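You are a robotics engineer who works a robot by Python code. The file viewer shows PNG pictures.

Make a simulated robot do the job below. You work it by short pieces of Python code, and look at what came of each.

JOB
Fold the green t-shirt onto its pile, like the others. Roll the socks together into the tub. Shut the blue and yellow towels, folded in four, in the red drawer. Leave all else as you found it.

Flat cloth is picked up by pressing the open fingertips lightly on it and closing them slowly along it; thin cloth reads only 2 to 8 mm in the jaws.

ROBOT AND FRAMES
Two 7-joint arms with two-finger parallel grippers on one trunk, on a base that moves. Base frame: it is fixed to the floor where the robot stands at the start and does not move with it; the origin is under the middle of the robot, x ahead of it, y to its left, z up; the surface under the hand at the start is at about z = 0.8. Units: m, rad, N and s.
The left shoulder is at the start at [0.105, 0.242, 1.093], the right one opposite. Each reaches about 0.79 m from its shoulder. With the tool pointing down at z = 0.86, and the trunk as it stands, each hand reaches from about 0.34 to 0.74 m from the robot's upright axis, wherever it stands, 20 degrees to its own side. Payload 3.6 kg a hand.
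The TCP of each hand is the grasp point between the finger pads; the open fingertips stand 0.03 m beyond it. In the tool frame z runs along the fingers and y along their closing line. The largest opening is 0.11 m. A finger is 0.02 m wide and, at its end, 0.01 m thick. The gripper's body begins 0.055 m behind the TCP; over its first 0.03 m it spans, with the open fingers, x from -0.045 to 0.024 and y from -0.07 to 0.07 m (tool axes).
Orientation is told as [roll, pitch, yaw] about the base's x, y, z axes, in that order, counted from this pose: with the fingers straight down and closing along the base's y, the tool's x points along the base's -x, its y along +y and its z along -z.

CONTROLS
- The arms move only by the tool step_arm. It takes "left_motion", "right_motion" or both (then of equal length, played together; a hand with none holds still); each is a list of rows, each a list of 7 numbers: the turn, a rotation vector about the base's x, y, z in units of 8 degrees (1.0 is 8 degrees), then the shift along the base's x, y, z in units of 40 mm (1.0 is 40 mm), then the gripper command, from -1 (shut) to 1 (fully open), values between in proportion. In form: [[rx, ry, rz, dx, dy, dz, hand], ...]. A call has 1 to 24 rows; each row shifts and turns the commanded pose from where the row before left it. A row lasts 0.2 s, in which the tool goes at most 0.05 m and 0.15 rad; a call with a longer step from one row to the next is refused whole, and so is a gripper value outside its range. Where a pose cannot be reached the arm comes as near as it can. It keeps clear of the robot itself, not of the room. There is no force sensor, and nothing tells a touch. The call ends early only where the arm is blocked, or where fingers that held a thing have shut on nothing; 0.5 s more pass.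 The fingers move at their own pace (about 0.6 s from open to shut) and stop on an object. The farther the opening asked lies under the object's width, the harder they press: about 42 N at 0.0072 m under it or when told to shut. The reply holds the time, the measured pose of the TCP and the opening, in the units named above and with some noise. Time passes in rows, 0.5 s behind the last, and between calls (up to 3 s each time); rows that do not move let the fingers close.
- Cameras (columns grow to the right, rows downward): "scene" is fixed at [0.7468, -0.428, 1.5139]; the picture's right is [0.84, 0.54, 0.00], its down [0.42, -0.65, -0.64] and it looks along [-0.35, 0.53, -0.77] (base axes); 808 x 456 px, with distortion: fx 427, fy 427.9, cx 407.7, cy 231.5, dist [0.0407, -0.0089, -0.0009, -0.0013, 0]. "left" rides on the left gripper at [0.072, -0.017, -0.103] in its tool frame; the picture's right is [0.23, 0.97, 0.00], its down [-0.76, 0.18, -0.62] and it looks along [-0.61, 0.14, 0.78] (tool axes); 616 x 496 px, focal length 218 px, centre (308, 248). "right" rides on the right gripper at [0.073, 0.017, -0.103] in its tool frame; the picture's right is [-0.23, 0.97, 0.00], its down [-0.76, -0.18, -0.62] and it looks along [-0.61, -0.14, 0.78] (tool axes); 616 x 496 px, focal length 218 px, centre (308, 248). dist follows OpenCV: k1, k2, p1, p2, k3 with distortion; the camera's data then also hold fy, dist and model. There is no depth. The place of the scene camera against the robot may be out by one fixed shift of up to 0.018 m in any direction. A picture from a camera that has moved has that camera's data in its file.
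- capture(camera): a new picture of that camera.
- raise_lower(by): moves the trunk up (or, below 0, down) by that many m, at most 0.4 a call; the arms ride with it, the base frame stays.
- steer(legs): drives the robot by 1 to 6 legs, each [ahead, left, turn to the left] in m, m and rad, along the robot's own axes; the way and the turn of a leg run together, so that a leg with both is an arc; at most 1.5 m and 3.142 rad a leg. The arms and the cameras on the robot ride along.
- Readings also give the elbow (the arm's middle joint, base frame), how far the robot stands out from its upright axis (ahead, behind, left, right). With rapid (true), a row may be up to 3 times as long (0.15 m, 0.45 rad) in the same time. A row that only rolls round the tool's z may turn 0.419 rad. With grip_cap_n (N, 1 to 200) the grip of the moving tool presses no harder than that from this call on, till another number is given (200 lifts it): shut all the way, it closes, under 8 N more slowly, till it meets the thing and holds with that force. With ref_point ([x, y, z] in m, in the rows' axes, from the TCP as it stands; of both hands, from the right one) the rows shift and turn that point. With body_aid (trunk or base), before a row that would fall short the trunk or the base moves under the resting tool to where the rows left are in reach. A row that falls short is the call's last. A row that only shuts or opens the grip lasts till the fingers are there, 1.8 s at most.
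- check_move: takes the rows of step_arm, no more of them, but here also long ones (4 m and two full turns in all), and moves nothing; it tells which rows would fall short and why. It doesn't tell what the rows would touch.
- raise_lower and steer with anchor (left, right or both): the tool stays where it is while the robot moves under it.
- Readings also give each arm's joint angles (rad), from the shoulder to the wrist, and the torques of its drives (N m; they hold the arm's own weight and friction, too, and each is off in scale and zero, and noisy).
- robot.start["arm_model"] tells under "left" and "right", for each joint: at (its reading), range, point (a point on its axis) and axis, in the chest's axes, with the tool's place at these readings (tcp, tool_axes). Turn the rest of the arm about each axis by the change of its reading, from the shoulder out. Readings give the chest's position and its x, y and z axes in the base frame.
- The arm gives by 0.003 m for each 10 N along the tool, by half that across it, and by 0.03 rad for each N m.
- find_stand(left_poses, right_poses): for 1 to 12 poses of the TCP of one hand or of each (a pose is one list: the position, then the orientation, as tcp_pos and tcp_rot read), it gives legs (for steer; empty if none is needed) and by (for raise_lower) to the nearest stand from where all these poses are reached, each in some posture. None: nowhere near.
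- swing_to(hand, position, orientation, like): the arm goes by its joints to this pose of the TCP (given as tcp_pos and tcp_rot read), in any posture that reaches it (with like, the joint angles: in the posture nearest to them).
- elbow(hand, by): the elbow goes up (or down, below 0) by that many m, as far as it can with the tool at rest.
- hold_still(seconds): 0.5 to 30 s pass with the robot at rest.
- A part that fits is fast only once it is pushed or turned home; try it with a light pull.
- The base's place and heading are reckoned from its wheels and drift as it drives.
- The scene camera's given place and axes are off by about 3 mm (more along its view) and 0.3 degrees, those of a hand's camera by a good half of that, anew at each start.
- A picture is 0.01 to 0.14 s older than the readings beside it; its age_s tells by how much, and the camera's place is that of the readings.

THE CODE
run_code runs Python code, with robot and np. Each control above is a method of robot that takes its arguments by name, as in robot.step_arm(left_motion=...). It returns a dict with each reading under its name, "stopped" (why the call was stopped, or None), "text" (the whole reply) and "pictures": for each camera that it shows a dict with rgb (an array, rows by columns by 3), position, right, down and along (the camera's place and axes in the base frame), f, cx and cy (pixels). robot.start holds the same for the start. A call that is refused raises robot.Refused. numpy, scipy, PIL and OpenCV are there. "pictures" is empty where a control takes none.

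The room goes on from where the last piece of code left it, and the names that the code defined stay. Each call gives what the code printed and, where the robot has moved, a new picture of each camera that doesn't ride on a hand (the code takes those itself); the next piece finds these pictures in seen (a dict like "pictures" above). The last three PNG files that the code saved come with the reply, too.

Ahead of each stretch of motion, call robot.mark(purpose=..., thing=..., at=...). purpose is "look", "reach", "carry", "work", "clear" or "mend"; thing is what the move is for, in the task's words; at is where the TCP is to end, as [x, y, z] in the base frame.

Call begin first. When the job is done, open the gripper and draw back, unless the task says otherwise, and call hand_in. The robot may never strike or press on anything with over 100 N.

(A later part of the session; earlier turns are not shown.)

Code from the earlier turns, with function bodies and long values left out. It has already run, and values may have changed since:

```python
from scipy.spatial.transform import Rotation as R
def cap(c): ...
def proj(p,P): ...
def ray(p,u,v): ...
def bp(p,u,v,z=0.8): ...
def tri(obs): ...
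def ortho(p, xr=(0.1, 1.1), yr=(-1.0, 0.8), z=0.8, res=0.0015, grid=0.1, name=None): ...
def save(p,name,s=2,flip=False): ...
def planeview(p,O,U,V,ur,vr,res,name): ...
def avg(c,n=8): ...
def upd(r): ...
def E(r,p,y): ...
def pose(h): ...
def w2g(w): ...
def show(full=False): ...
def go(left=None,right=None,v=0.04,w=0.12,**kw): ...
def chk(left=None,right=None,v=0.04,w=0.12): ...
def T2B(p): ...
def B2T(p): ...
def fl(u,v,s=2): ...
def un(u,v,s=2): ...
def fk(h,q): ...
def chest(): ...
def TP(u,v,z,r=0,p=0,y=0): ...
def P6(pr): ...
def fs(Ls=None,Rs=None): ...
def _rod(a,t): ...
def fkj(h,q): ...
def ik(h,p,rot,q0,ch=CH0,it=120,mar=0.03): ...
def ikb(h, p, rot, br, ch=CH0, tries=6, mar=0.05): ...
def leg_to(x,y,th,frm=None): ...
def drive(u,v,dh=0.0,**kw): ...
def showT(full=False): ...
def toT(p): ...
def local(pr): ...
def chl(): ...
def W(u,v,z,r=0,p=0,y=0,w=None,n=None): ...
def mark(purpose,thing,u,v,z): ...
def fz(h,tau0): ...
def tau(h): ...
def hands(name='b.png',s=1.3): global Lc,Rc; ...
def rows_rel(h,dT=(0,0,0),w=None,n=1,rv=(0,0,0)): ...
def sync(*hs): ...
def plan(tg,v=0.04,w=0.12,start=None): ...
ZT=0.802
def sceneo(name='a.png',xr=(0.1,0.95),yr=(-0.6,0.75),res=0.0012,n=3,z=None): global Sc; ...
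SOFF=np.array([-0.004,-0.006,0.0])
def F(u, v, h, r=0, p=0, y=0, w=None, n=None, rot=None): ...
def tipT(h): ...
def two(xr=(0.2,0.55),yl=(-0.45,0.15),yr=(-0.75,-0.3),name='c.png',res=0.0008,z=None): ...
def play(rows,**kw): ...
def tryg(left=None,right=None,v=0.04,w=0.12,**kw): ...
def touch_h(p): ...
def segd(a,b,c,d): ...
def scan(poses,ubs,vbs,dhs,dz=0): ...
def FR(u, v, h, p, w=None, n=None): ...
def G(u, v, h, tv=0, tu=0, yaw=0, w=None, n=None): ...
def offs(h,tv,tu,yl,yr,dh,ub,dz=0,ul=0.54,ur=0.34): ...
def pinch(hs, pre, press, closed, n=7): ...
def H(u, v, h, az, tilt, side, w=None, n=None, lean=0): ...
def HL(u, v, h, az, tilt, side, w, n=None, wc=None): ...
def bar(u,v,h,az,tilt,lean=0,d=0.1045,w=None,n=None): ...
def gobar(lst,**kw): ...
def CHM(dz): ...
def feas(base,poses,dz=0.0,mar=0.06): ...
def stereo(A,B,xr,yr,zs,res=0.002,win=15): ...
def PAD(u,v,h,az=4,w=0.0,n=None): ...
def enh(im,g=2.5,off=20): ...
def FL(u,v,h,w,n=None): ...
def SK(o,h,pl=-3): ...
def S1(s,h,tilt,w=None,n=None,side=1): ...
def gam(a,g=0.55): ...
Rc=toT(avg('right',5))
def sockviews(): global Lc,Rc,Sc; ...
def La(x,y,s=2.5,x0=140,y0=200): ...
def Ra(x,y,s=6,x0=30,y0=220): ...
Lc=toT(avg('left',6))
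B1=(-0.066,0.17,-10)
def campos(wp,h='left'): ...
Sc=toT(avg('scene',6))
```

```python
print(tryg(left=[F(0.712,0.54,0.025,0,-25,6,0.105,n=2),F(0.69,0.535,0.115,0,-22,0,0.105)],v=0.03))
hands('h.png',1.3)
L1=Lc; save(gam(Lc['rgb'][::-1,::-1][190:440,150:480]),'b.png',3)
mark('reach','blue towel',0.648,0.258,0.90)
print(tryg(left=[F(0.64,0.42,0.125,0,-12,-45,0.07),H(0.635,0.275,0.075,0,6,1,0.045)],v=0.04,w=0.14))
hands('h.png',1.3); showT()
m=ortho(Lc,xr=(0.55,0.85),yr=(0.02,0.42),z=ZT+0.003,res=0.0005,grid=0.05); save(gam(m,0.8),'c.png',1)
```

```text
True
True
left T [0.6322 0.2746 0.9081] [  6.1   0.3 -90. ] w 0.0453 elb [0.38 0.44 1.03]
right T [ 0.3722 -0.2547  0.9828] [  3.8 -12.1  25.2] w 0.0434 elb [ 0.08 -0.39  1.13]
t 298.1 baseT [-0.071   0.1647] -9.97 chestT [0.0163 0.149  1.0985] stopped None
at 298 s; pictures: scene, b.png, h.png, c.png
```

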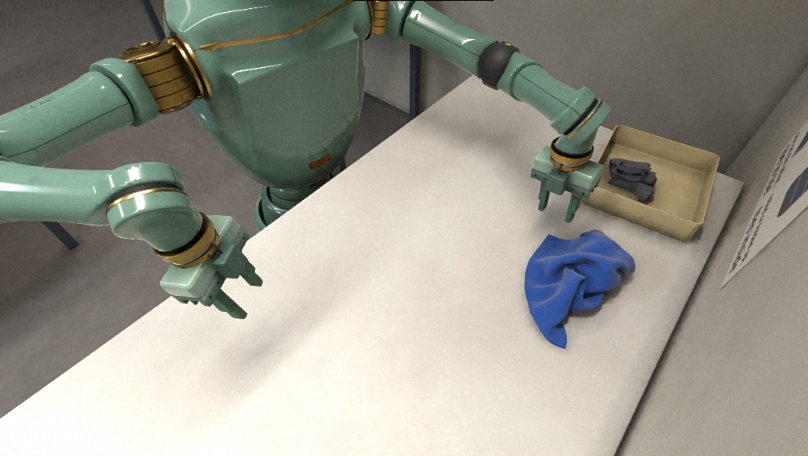

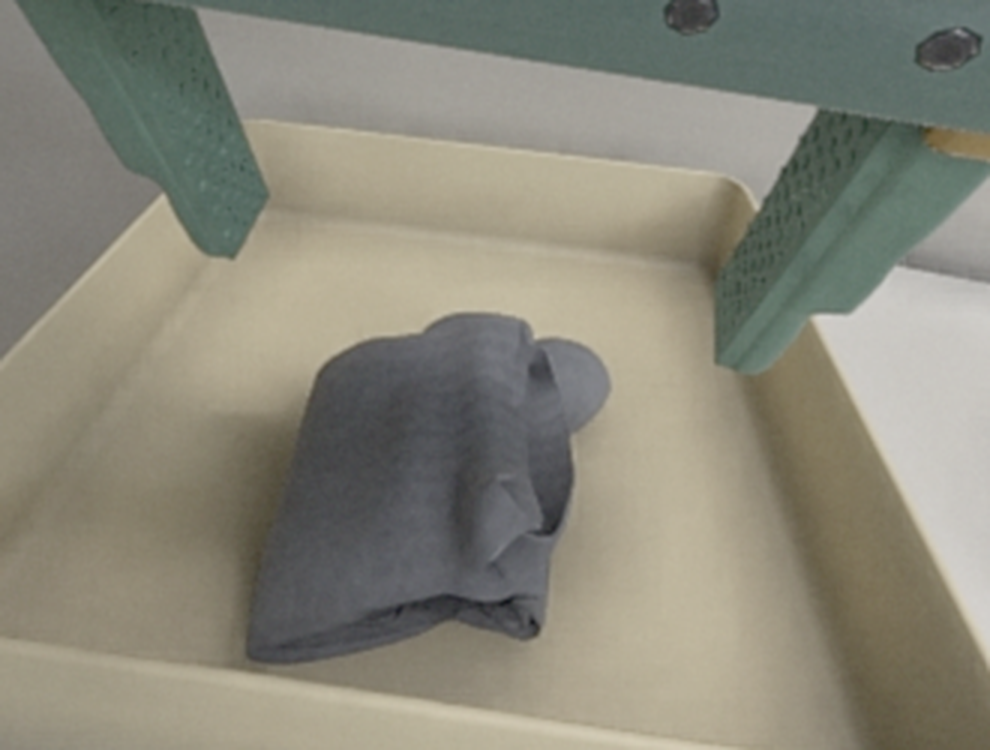

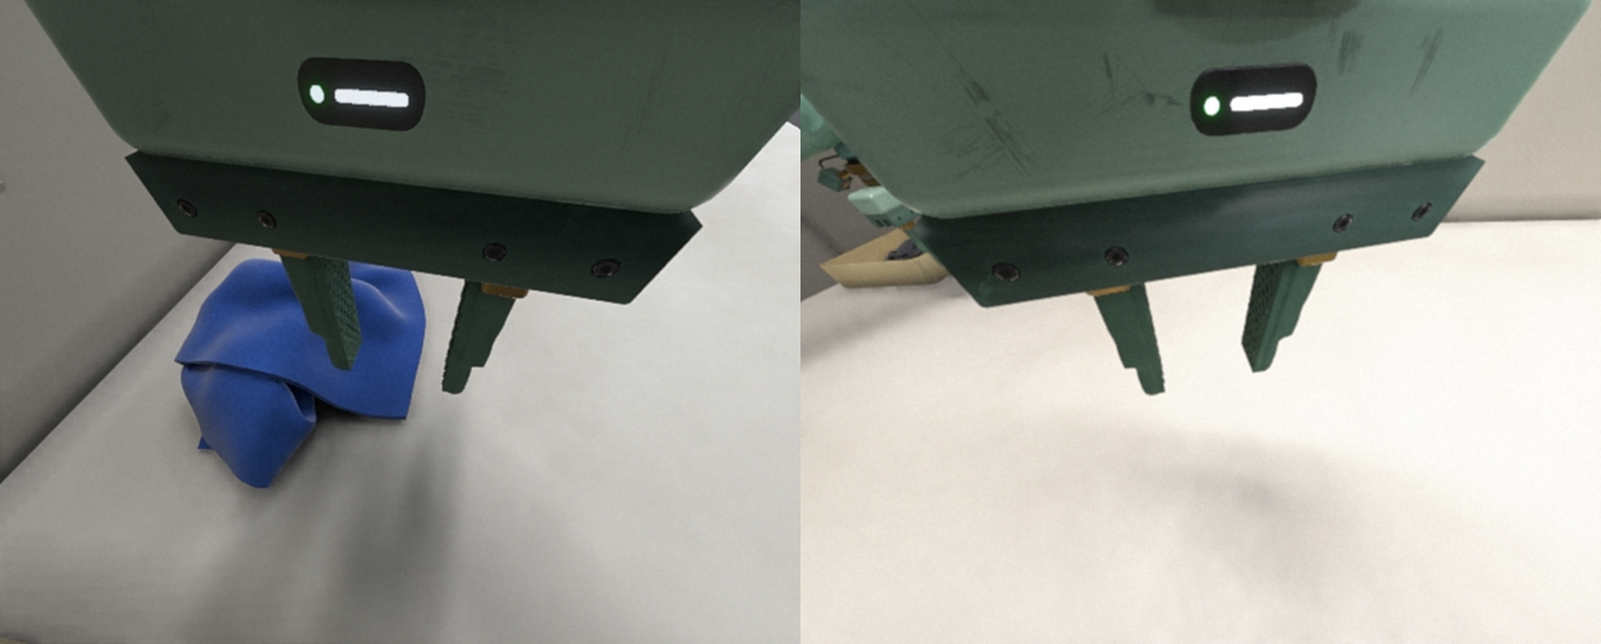

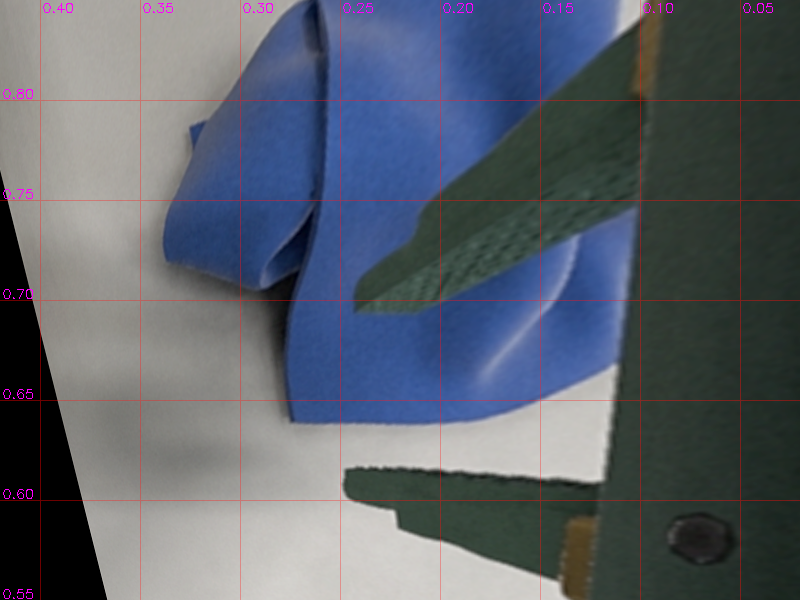

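```python
V=0.255
mark('reach','blue towel',0.66,V,0.834)
pre={'left':[HL(0.619,V,0.018,0,4,1,0.040)]}
press={'left':HL(0.619,V,0.000,0,4,1,0.040,n=2)}
closed={'left':HL(0.652,V,0.001,0,4,1,0.0,wc=0.007)}
print(pinch(['left'],pre,press,closed,n=7))
hands('h.png',1.3); showT()
save(gam(Lc['rgb'][::-1,::-1][190:400,170:450],0.7),'b.png',3)
```

```text
press {'left': (array([-4.7,  1.7,  7.3]), array([0.6494, 0.2548, 0.0039]))}
closed {'left': (array([-3.7,  0.1,  6.6]), 0.0059)}
True
left T [0.663  0.2538 0.8389] [  4.3   0.  -90.1] w 0.0059 elb [0.38 0.37 1.03]
right T [ 0.3711 -0.2549  0.983 ] [  3.8 -12.2  25.2] w 0.0434 elb [ 0.08 -0.39  1.13]
t 301.9 baseT [-0.0711  0.1647] -9.97 chestT [0.0155 0.1487 1.0987] stopped None
at 302 s; pictures: scene, h.png, b.png
```

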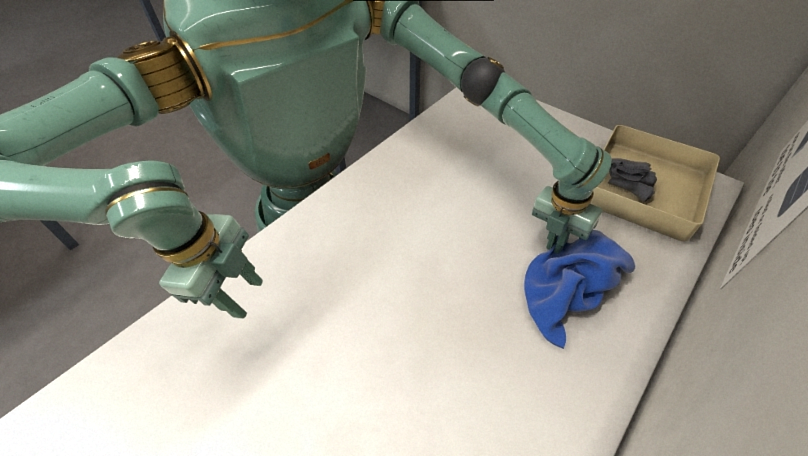

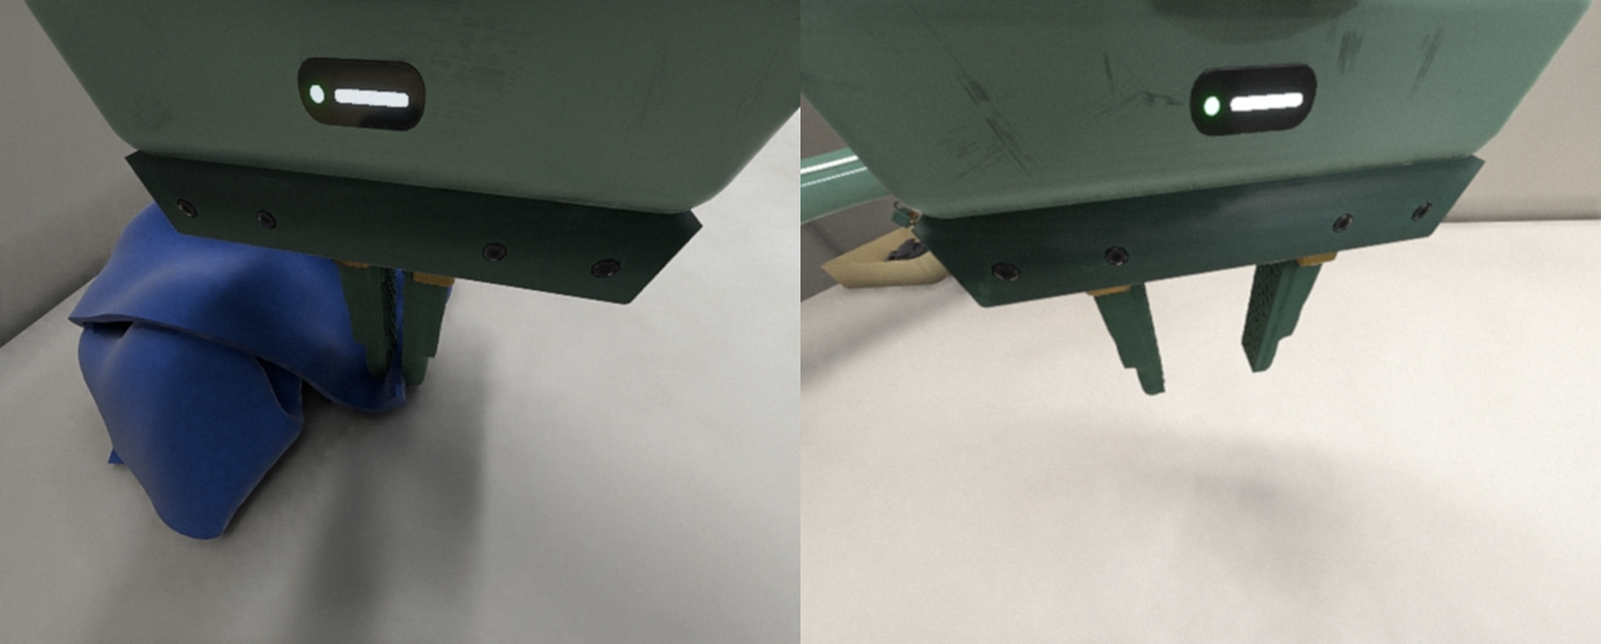

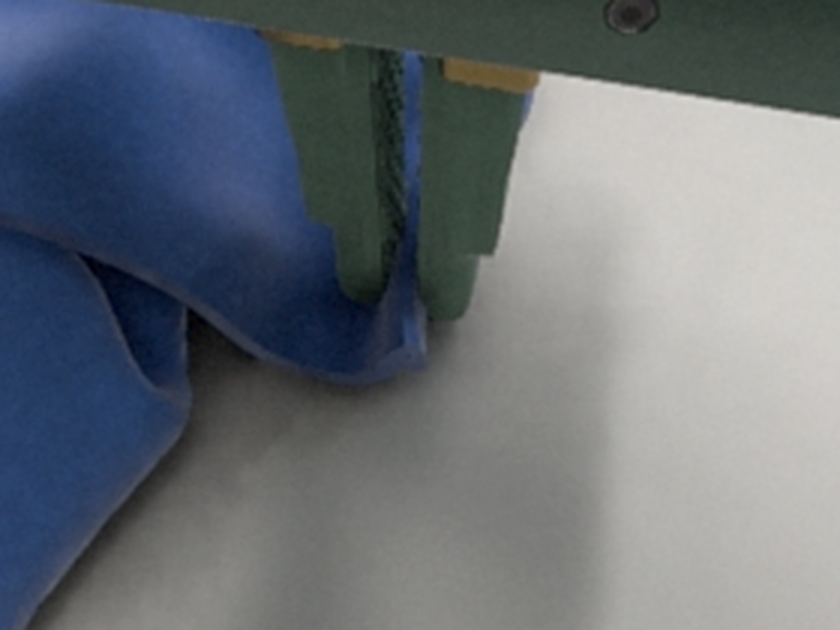

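```python
mark('work','blue towel',0.42,0.38,0.85)
print(tryg(left=[H(0.64,0.256,0.018,0,10,1),H(0.52,0.275,0.02,-10,18,1)],v=0.025))
hands('h.png',1.3); showT()
im=sceneo(None,xr=(0.35,0.93),yr=(-0.05,0.55),res=0.0008,z=ZT+0.005,n=4); save(gam(im,0.8),'a.png',1)
```

```text
True
left T [0.5108 0.2771 0.8524] [ 18.2   0.1 -99.9] w 0.0056 elb [0.32 0.54 0.97]
right T [ 0.372  -0.2549  0.9828] [  3.8 -12.2  25.2] w 0.0434 elb [ 0.08 -0.39  1.13]
t 304.0 baseT [-0.0711  0.1647] -10.08 chestT [0.0163 0.1491 1.0986] stopped None
at 304 s; pictures: scene, h.png, a.png
```

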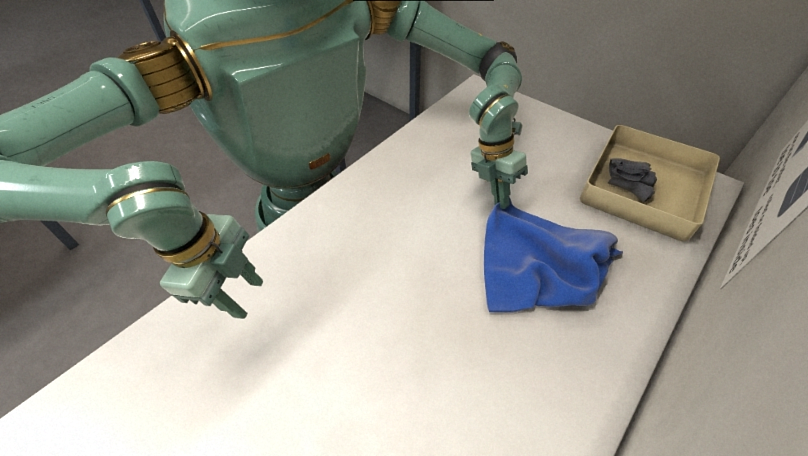

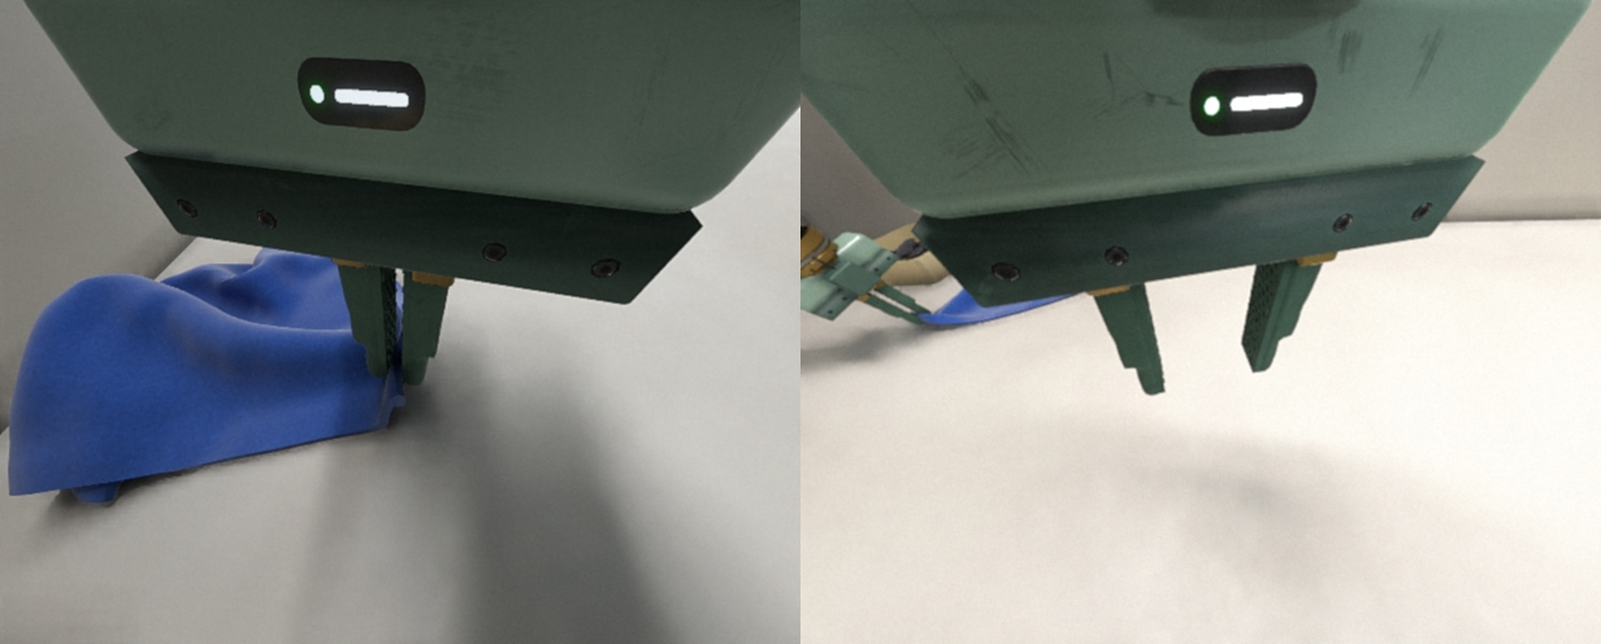

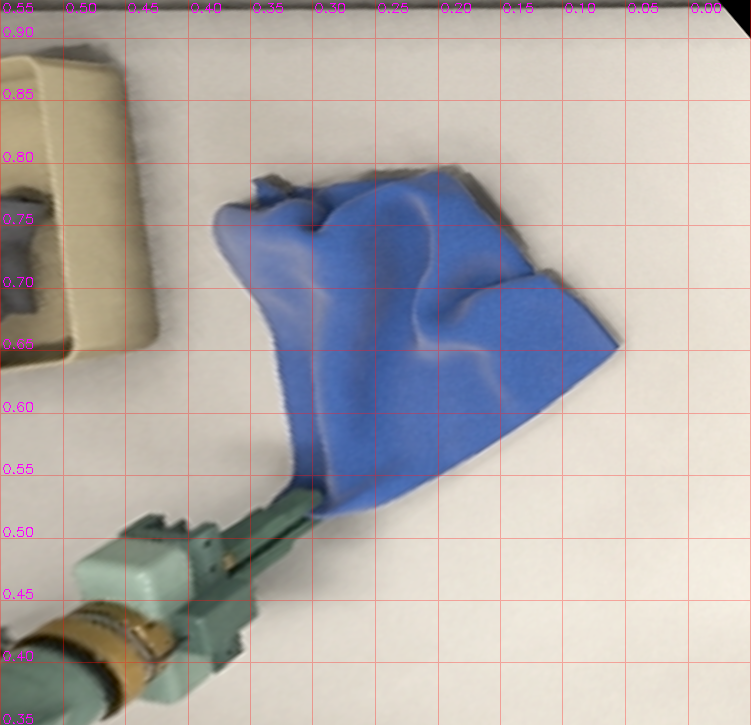

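```python
mark('reach','blue towel',0.52,0.08,0.91)
print(tryg(left=[H(0.46,0.297,0.02,0,18,1,n=6),H(0.40,0.325,0.02,8,18,1,n=6)],right=[F(0.43,-0.09,0.13,0,-6,68,0.04,n=6),H(0.50,0.07,0.085,20,4,-1,0.04,n=6)],v=0.04,w=0.14))
hands('h.png',1.3); showT()
im=sceneo(None,xr=(0.35,0.93),yr=(-0.05,0.55),res=0.0008,z=ZT+0.005,n=4); save(gam(im,0.8),'a.png',1)
m=ortho(Rc,xr=(0.42,0.70),yr=(0.0,0.35),z=ZT+0.003,res=0.0005,grid=0.02); save(gam(m,0.8),'c.png',1)
```

```text
True
left T [0.391  0.3241 0.8523] [ 18.1  -0.1 -81.9] w 0.0056 elb [0.28 0.6  1.  ]
right T [0.4976 0.0692 0.9183] [ -4.1   0.  109.9] w 0.0406 elb [ 0.3  -0.16  1.1 ]
t 307.0 baseT [-0.0711  0.1647] -10.08 chestT [0.0164 0.1491 1.0986] stopped None
at 307 s; pictures: scene, h.png, a.png, c.png
```

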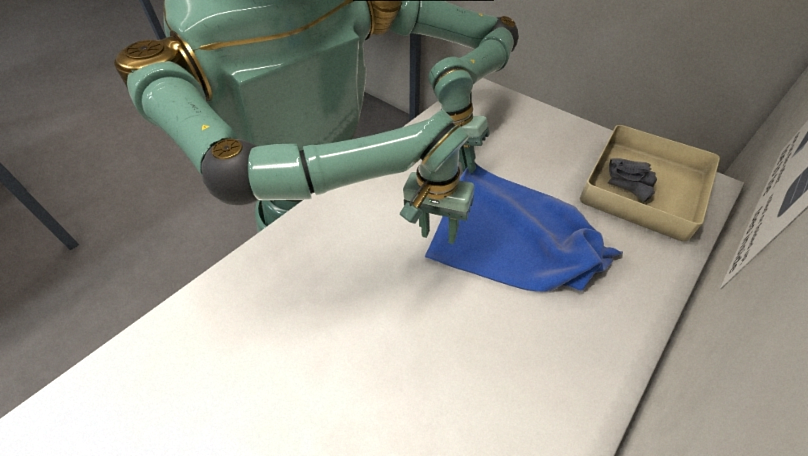

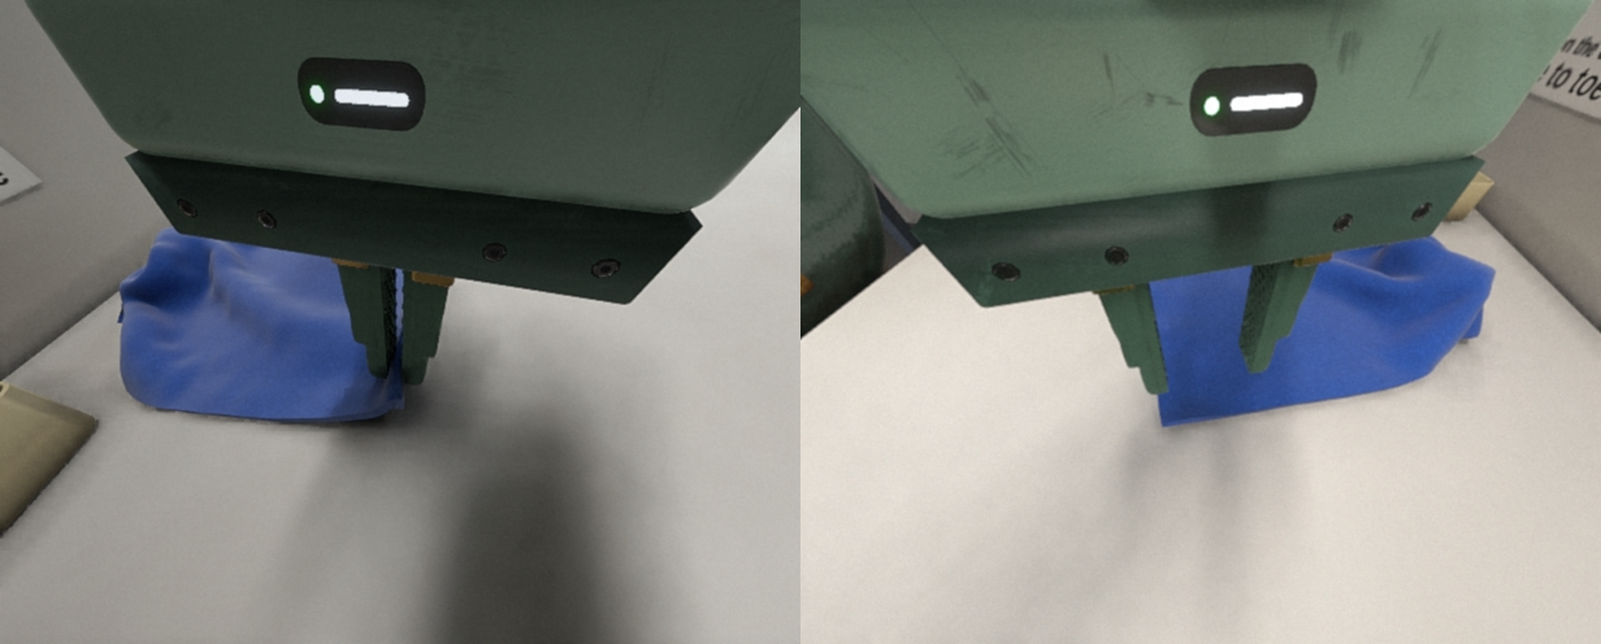

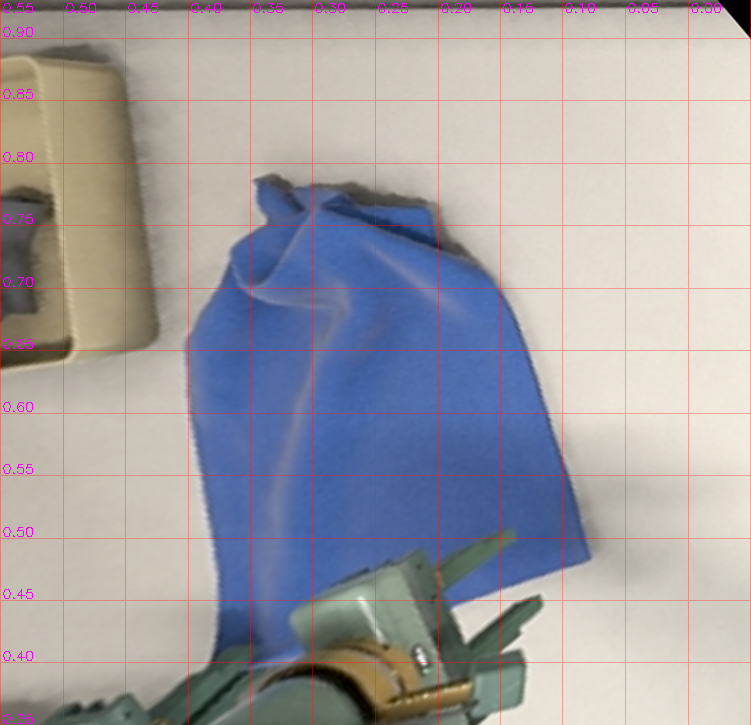

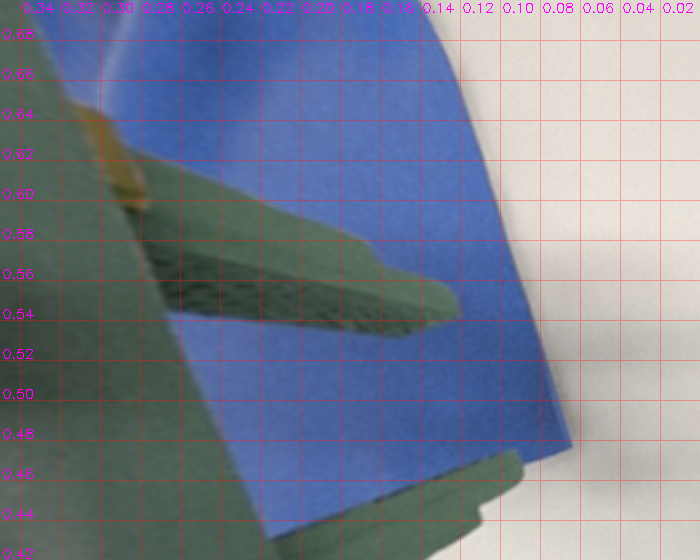

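```python
def corner_wps(c,az,side,ins=0.019,bite=0.031,h=0.0,w=0.040,tilt=4,hc=0.001):
    # c: the corner; az: inward normal of the hem; side +1: left corner (camera outside on the left), -1: right corner
    a=np.radians(az); n=np.array([np.cos(a),np.sin(a)]); t=np.array([np.sin(a),-np.cos(a)])*side
    p=np.array(c[:2])+t*ins
    o=p+n*(bite-w-0.01); e=p+n*(bite-0.017)
    return [HL(*o,0.018,az,tilt,side,w)],HL(*o,h,az,tilt,side,w,n=2),HL(*e,hc,az,tilt,side,0.0,wc=0.007)
a,b,c=corner_wps((0.477,0.064),17,-1,bite=0.033,w=0.042,h=-0.001,hc=0.0)
mark('reach','blue towel',0.495,0.09,0.834)
print(pinch(['right'],{'right':a},{'right':b},{'right':c},n=7))
hands('h.png',1.3); showT(); print(tipT('left'),tipT('right'),np.linalg.norm((tipT('left')-tipT('right'))[:2]))
save(np.hstack([gam(Lc['rgb'][::-1,::-1][220:380,200:400],0.7),gam(Rc['rgb'][::-1,::-1][220:380,210:410],0.7)]),'b.png',4)
```

```text
press {'right': (array([-2.4, -2.7,  5.1]), array([0.4835, 0.0843, 0.0015]))}
closed {'right': (array([-1. , -0.7,  5. ]), 0.0071)}
True
left T [0.3908 0.324  0.8525] [ 18.2  -0.1 -82. ] w 0.0056 elb [0.28 0.6  1.  ]
right T [0.4977 0.0888 0.8365] [ -4.2   0.  107.1] w 0.0071 elb [ 0.3  -0.14  1.05]
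t 311.4 baseT [-0.0711  0.1647] -10.08 chestT [0.016  0.1492 1.0985] stopped None
[0.4001 0.3253 0.02  ] [0.4998 0.0895 0.0026] 0.25600921841384844
at 311 s; pictures: scene, h.png, b.png
```

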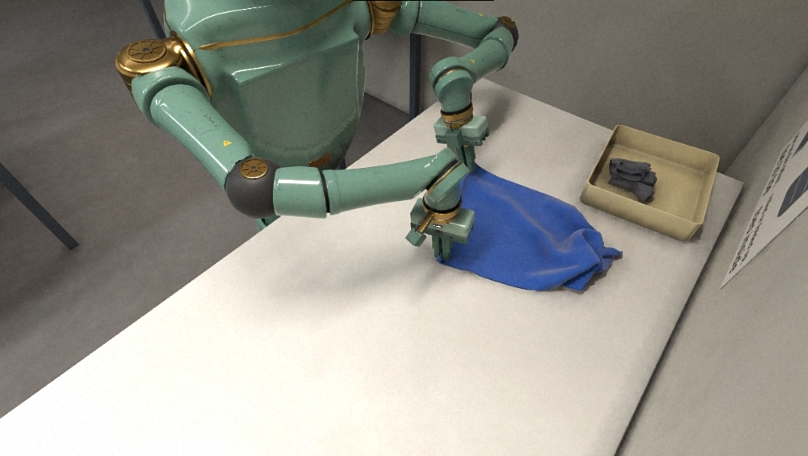

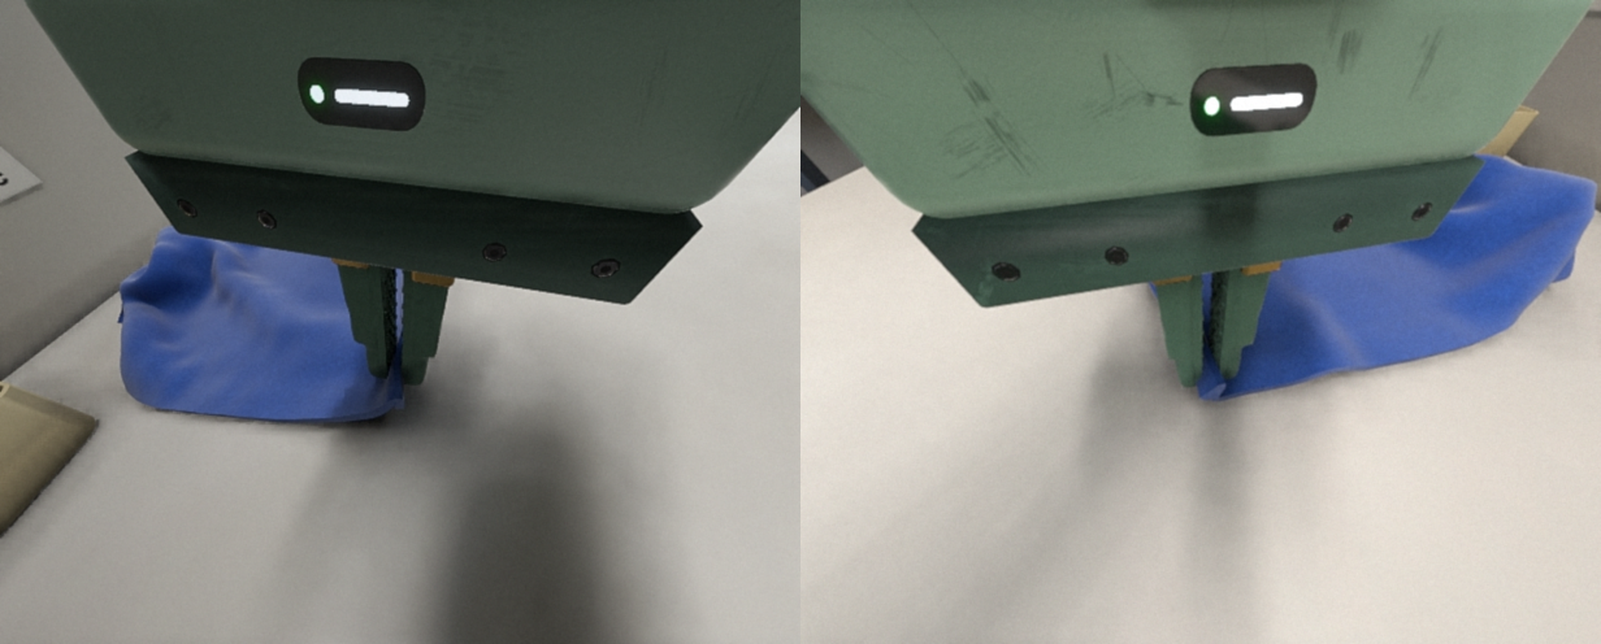

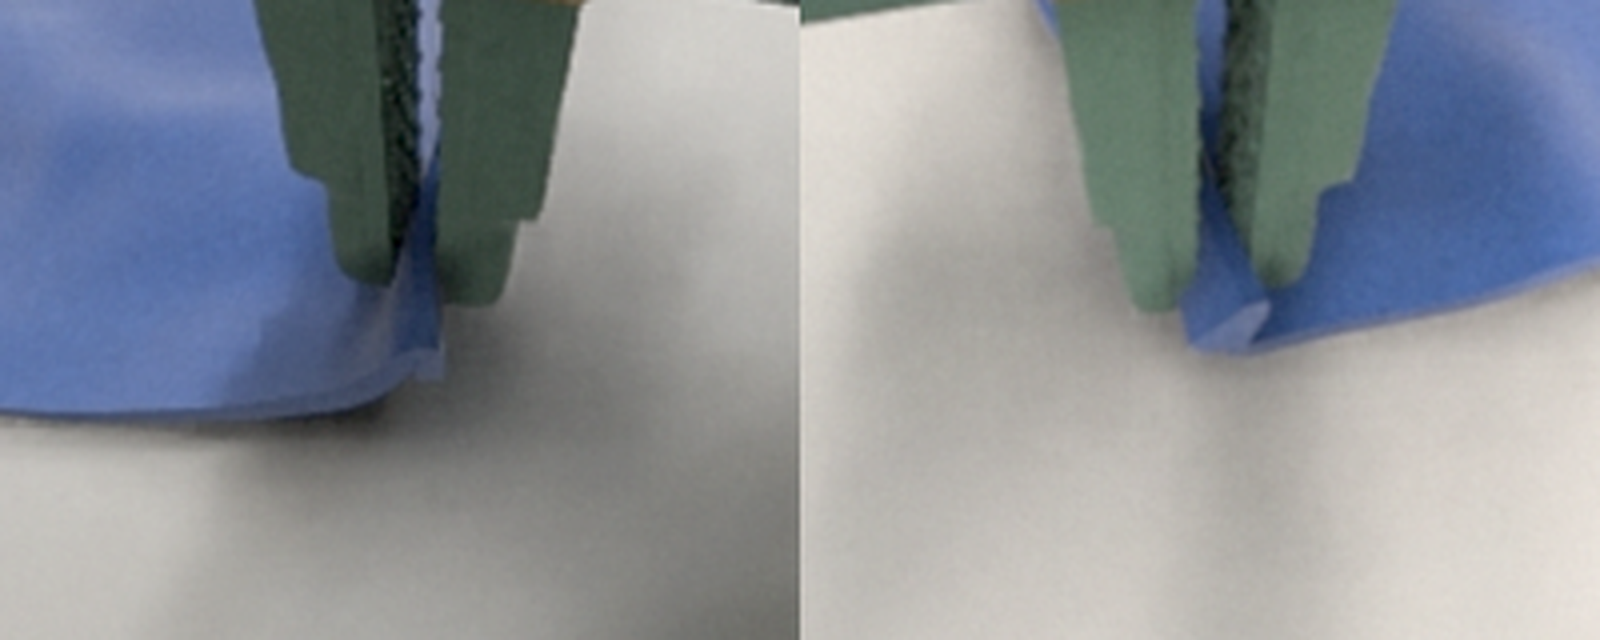

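```python
def hem(u,v,h,az,tilt,d=0.256,n=None,w=None,dl=(0,0),dr=(0,0)):
    a=np.radians(az); t=np.array([-np.sin(a),np.cos(a)])*d/2
    return (H(u+t[0]+dl[0],v+t[1]+dl[1],h,az,tilt,1,w,n),H(u-t[0]+dr[0],v-t[1]+dr[1],h,az,tilt,-1,w,n))
def fe(base,lr,dz=0):
    ok,cl,o=feas(base,{'left':lr[0],'right':lr[1]},dz)
    return f'{cl:.2f}' if ok else ' -'+o[0]+' '
b=(0,0,0)
for dz in (0,0.15):
  for h in (0.56,0.4,0.25):
    for tilt in (30,45,60,75):
        print(dz,h,tilt,[fe(b,hem(x,0,h,0,tilt),dz) for x in (0.45,0.5,0.55,0.6,0.65,0.7,0.75,0.8,0.85)])
```

```text
0 0.56 30 [' -l ', ' -l ', '0.26', ' -l ', ' -l ', ' -l ', ' -l ', ' -l ', ' -l ']
0 0.56 45 ['0.26', '0.26', '0.26', '0.26', '0.26', ' -l ', ' -l ', ' -l ', ' -l ']
0 0.56 60 ['0.26', '0.26', '0.26', '0.26', '0.26', '0.26', ' -l ', ' -l ', ' -l ']
0 0.56 75 ['0.26', '0.26', '0.26', '0.26', '0.26', '0.26', '0.26', '0.26', ' -l ']
0 0.4 30 ['0.26', '0.26', '0.26', '0.26', '0.26', '0.26', ' -l ', ' -l ', ' -l ']
0 0.4 45 ['0.26', '0.26', '0.26', '0.26', '0.26', '0.26', '0.26', ' -l ', ' -l ']
0 0.4 60 ['0.26', '0.26', '0.26', '0.26', '0.26', '0.26', '0.26', '0.26', ' -l ']
0 0.4 75 [' -l ', '0.26', '0.26', '0.26', '0.26', '0.26', '0.26', '0.26', '0.26']
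0 0.25 30 ['0.26', '0.26', '0.26', '0.26', '0.26', '0.26', '0.26', ' -l ', ' -l ']
0 0.25 45 [' -l ', '0.26', '0.26', '0.26', '0.26', '0.26', '0.26', '0.26', ' -l ']
0 0.25 60 [' -l ', ' -l ', '0.26', '0.26', '0.26', '0.26', '0.26', '0.26', '0.26']
0 0.25 75 [' -l ', ' -l ', '0.26', '0.26', '0.26', '0.26', '0.26', '0.26', '0.26']
0.15 0.56 30 ['0.26', '0.26', '0.26', '0.26', '0.26', ' -l ', ' -l ', ' -l ', ' -l ']
0.15 0.56 45 ['0.26', '0.26', '0.26', '0.26', '0.26', '0.26', ' -l ', ' -l ', ' -l ']
0.15 0.56 60 ['0.26', '0.26', '0.26', '0.26', '0.26', '0.26', '0.26', ' -l ', ' -l ']
0.15 0.56 75 ['0.26', '0.26', '0.26', '0.26', '0.26', '0.26', '0.26', '0.26', ' -l ']
0.15 0.4 30 ['0.26', '0.26', '0.26', '0.26', '0.26', '0.26', ' -l ', ' -l ', ' -l ']
0.15 0.4 45 ['0.26', '0.26', '0.26', '0.26', '0.26', '0.26', '0.26', ' -l ', ' -l ']
0.15 0.4 60 [' -l ', '0.26', '0.26', '0.26', '0.26', '0.26', '0.26', '0.26', ' -l ']
0.15 0.4 75 [' -l ', '0.26', '0.26', '0.26', '0.26', '0.26', '0.26', '0.26', '0.26']
0.15 0.25 30 ['0.26', '0.26', '0.26', '0.26', '0.26', '0.26', '0.26', ' -l ', ' -l ']
0.15 0.25 45 ['0.26', '0.26', '0.26', '0.26', '0.26', '0.26', '0.26', '0.26', ' -l ']
0.15 0.25 60 [' -l ', '0.26', '0.26', '0.26', '0.26', '0.26', '0.26', '0.26', ' -l ']
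0.15 0.25 75 [' -l ', '0.26', '0.26', '0.26', '0.26', '0.26', '0.26', '0.26', ' -l ']
at 311 s; pictures: none, as the robot has not moved
```

```python
def spath(u,v0,az=90):
    a=np.radians(az); e=np.array([np.cos(a),np.sin(a)]); P=lambda s: np.array([u,v0])+e*s
    return [hem(*P(-0.03),0.53,az,48),hem(*P(0.12),0.37,az,48),hem(*P(0.28),0.21,az,50),hem(*P(0.14),0.09,az,50),hem(*P(0.02),0.02,az,50),hem(*P(-0.03),0.06,az,45)]
import time
t=time.time()
for dh in (45,60,75,90):
  for ub in (-0.08,-0.14):
    print(dh,ub,[(vb,''.join('.' if '-' in fe((ub,vb,dh),lr) else 'o' for lr in spath(0.335,0.30))) for vb in (-0.25,-0.18,-0.11,-0.04,0.03)])
print(time.time()-t)
```

```text
45 -0.08 [(-0.25, '....oo'), (-0.18, '....oo'), (-0.11, '.o.ooo'), (-0.04, '.o.ooo'), (0.03, '.oooo.')]
45 -0.14 [(-0.25, '.....o'), (-0.18, '....oo'), (-0.11, '...ooo'), (-0.04, '.o.ooo'), (0.03, '.oooo.')]
60 -0.08 [(-0.25, '....oo'), (-0.18, '.o.ooo'), (-0.11, '.o.ooo'), (-0.04, '.oooo.'), (0.03, '.ooo..')]
60 -0.14 [(-0.25, '....oo'), (-0.18, '...ooo'), (-0.11, '.o.oo.'), (-0.04, '.ooo..'), (0.03, '..oo..')]
75 -0.08 [(-0.25, '......'), (-0.18, '......'), (-0.11, '......'), (-0.04, '......'), (0.03, '......')]
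75 -0.14 [(-0.25, '......'), (-0.18, '......'), (-0.11, '......'), (-0.04, '......'), (0.03, '......')]
90 -0.08 [(-0.25, '......'), (-0.18, '......'), (-0.11, '......'), (-0.04, '......'), (0.03, '......')]
90 -0.14 [(-0.25, '......'), (-0.18, '......'), (-0.11, '......'), (-0.04, '......'), (0.03, '......')]
4.578187704086304
at 311 s; pictures: none, as the robot has not moved
```

```python
def spath2(c,az):
    a=np.radians(az); e=np.array([np.cos(a),np.sin(a)]); P=lambda s: np.array(c)+e*(s-0.125)
    return [hem(*P(-0.02),0.53,az,52),hem(*P(0.12),0.37,az,50),hem(*P(0.27),0.22,az,52),hem(*P(0.14),0.09,az,50),hem(*P(0.02),0.02,az,45),hem(*P(-0.02),0.06,az,38)]
for az in (55,65):
 for dh in (35,45,55):
  for ub in (-0.075,-0.12):
    print(az,dh,ub,[(vb,''.join('.' if '-' in fe((ub,vb,dh),lr) else 'o' for lr in spath2((0.368,0.46),az))) for vb in (-0.12,-0.07,-0.02,0.03,0.08)])
```

```text
55 35 -0.075 [(-0.12, 'oo.ooo'), (-0.07, 'oo.ooo'), (-0.02, 'oo.oo.'), (0.03, 'ooooo.'), (0.08, '.oooo.')]
55 35 -0.12 [(-0.12, 'o..ooo'), (-0.07, 'oo.ooo'), (-0.02, 'oo.ooo'), (0.03, 'oooooo'), (0.08, 'oooooo')]
55 45 -0.075 [(-0.12, 'oo.ooo'), (-0.07, 'oo.ooo'), (-0.02, 'oooooo'), (0.03, 'oooooo'), (0.08, 'ooooo.')]
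55 45 -0.12 [(-0.12, 'oo.ooo'), (-0.07, 'oo.ooo'), (-0.02, 'oooooo'), (0.03, 'oooooo'), (0.08, 'oooooo')]
55 55 -0.075 [(-0.12, 'oo.ooo'), (-0.07, 'oooooo'), (-0.02, 'oooooo'), (0.03, 'ooooo.'), (0.08, 'oooo..')]
55 55 -0.12 [(-0.12, 'oo.ooo'), (-0.07, 'oo.ooo'), (-0.02, 'oooooo'), (0.03, 'oooooo'), (0.08, 'ooooo.')]
65 35 -0.075 [(-0.12, 'o..ooo'), (-0.07, 'oo.ooo'), (-0.02, '.o.ooo'), (0.03, '.ooooo'), (0.08, '.ooooo')]
65 35 -0.12 [(-0.12, 'o...oo'), (-0.07, 'oo.ooo'), (-0.02, 'oo.ooo'), (0.03, '.o.ooo'), (0.08, '.ooooo')]
65 45 -0.075 [(-0.12, 'oo.ooo'), (-0.07, 'oo.ooo'), (-0.02, 'oooooo'), (0.03, 'oooooo'), (0.08, '.ooooo')]
65 45 -0.12 [(-0.12, 'oo.ooo'), (-0.07, 'oo.ooo'), (-0.02, 'oo.ooo'), (0.03, 'oooooo'), (0.08, 'oooooo')]
65 55 -0.075 [(-0.12, 'oo.ooo'), (-0.07, 'oooooo'), (-0.02, 'oooooo'), (0.03, 'oooooo'), (0.08, 'ooooo.')]
65 55 -0.12 [(-0.12, 'oo.ooo'), (-0.07, 'oo.ooo'), (-0.02, 'oooooo'), (0.03, 'oooooo'), (0.08, 'oooooo')]
at 311 s; pictures: none, as the robot has not moved
```

```python
mark('work','blue towel',0.41,0.14,1.38)
print(gobar([hem(0.455,0.195,0.07,20,20),hem(0.48,0.15,0.25,14,40),hem(0.47,0.07,0.45,8,50),hem(0.43,0.01,0.56,3,52)],v=0.04))
hands('h.png',1.3); showT()
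Sc=toT(avg('scene',4)); save(Sc,'a.png',1.6)
```

```text
True
left T [0.3995 0.1357 1.3831] [ 52.    0.  -86.9] w 0.0056 elb [0.25 0.38 1.35]
right T [ 0.4126 -0.1211  1.383 ] [-51.6   0.1  93.2] w 0.004 elb [ 0.14 -0.28  1.29]
t 316.2 baseT [-0.0711  0.1647] -10.08 chestT [0.0161 0.149  1.0986] stopped None
at 319 s; pictures: scene, h.png, a.png
```

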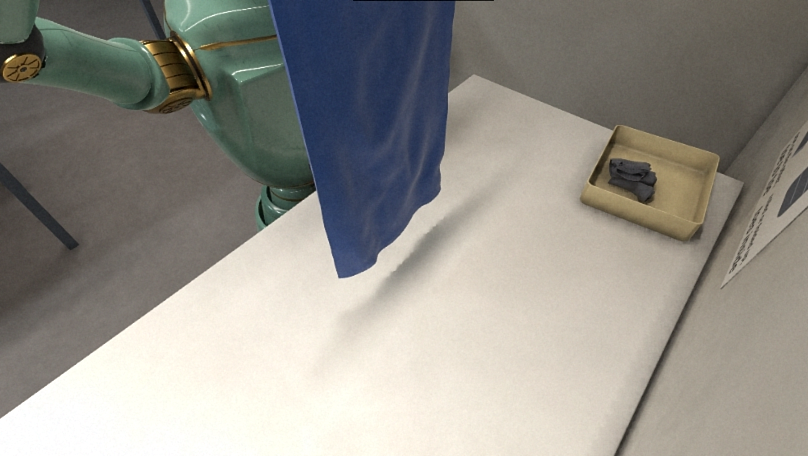

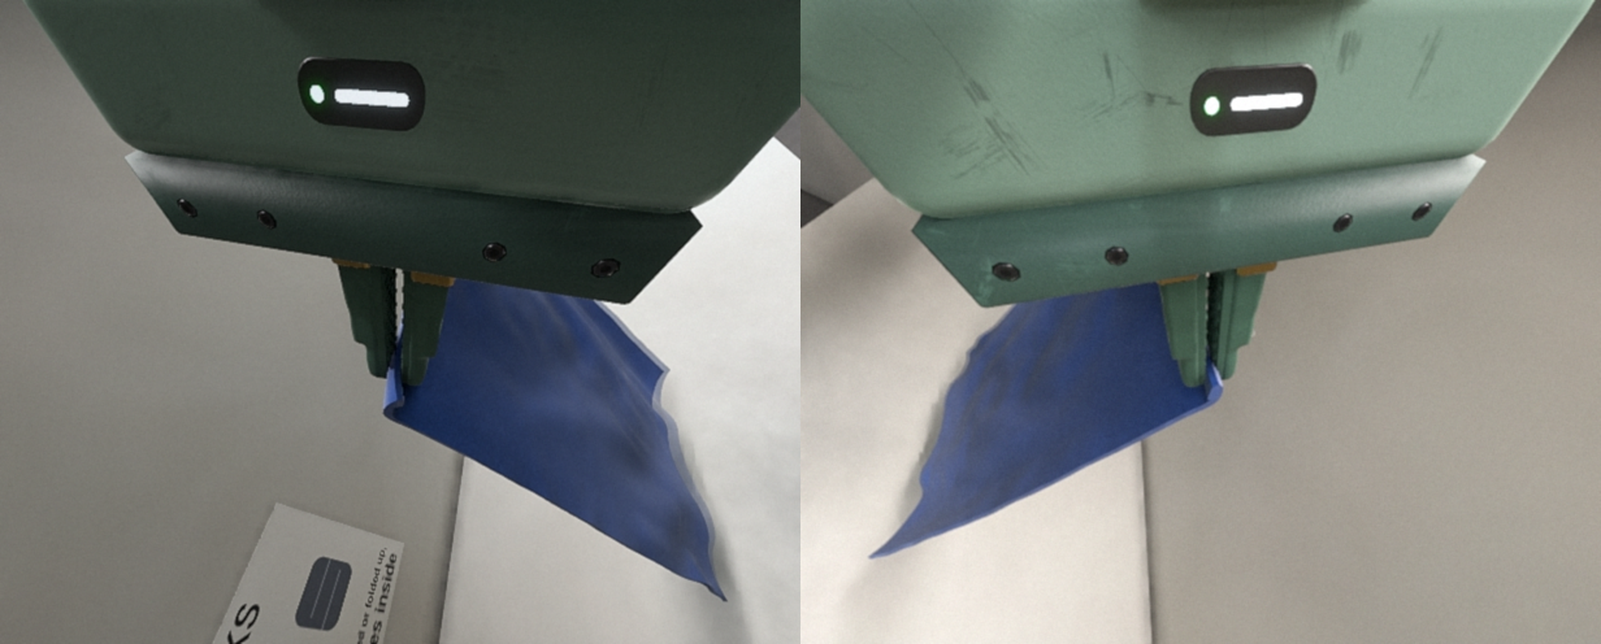

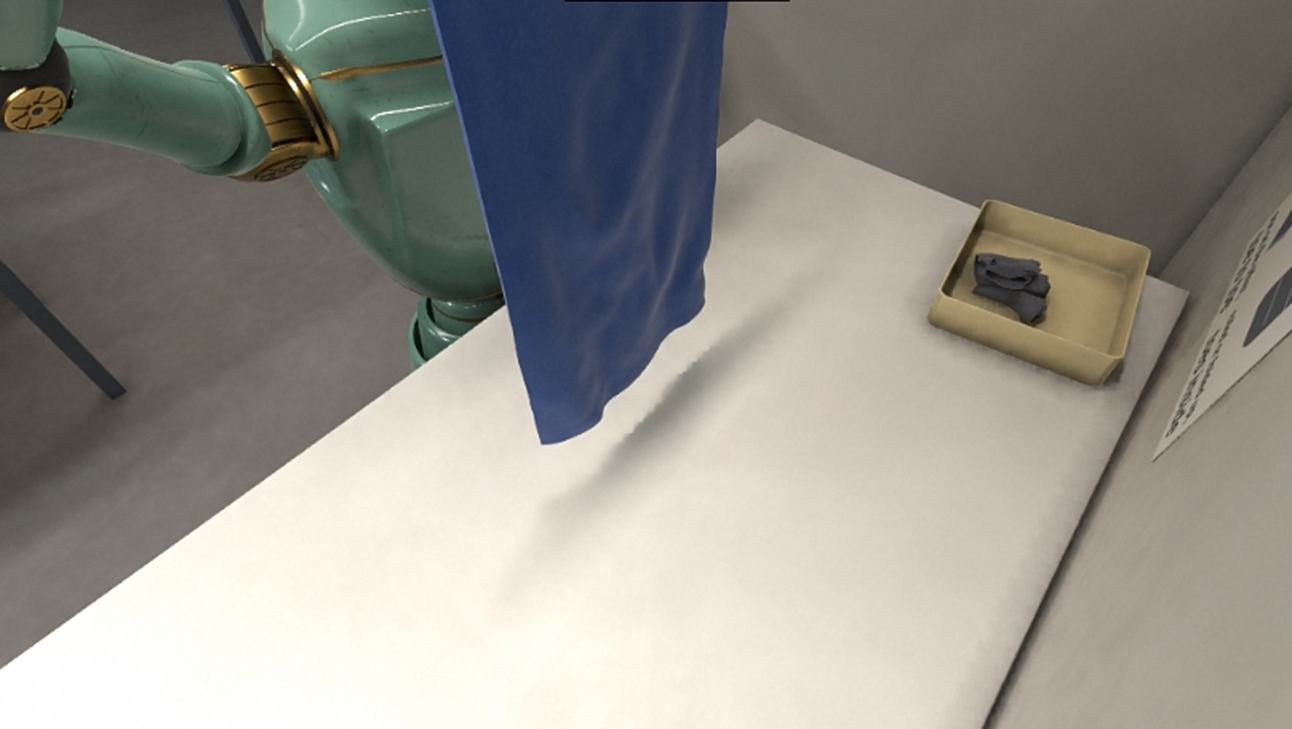

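```python
S0=dict(Sc)
S1=dict(Sc); S1['position']=Sc['position']+np.array([-0.007,-0.012,0])
print('RB',tri([(S1,541/1.6,444/1.6),(Rc,*fl(70,557,1.3))]))
print('RB lr',tri([(Lc,*fl(668,372,1.3)),(Rc,*fl(70,557,1.3))]))
print('RB ls',tri([(Lc,*fl(668,372,1.3)),(S1,541/1.6,444/1.6)]))
print('LB',tri([(Lc,*fl(727,601,1.3)),(S1,704/1.6,303/1.6)]))
print(tipT('left'),tipT('right'),SOFF)
save(np.hstack([gam(Lc['rgb'][::-1,::-1][220:380,220:420],0.7),gam(Rc['rgb'][::-1,::-1][220:380,210:410],0.7)]),'b.png',4)
```

```text
RB (array([ 0.4233, -0.1123,  0.8822]), [0.005664306501871206, 0.0056643065018711965])
RB lr (array([ 0.4204, -0.1161,  0.8697]), [0.0031859282558136387, 0.0031859282558137285])
RB ls (array([ 0.4185, -0.1076,  0.8787]), [0.004368676487573986, 0.004368676487573978])
LB (array([0.4289, 0.1765, 0.8855]), [0.004701920244179139, 0.0047019202441790555])
[0.4231 0.137  0.5606] [ 0.4361 -0.1198  0.5604] [-0.004 -0.006  0.   ]
at 319 s; pictures: b.png
```

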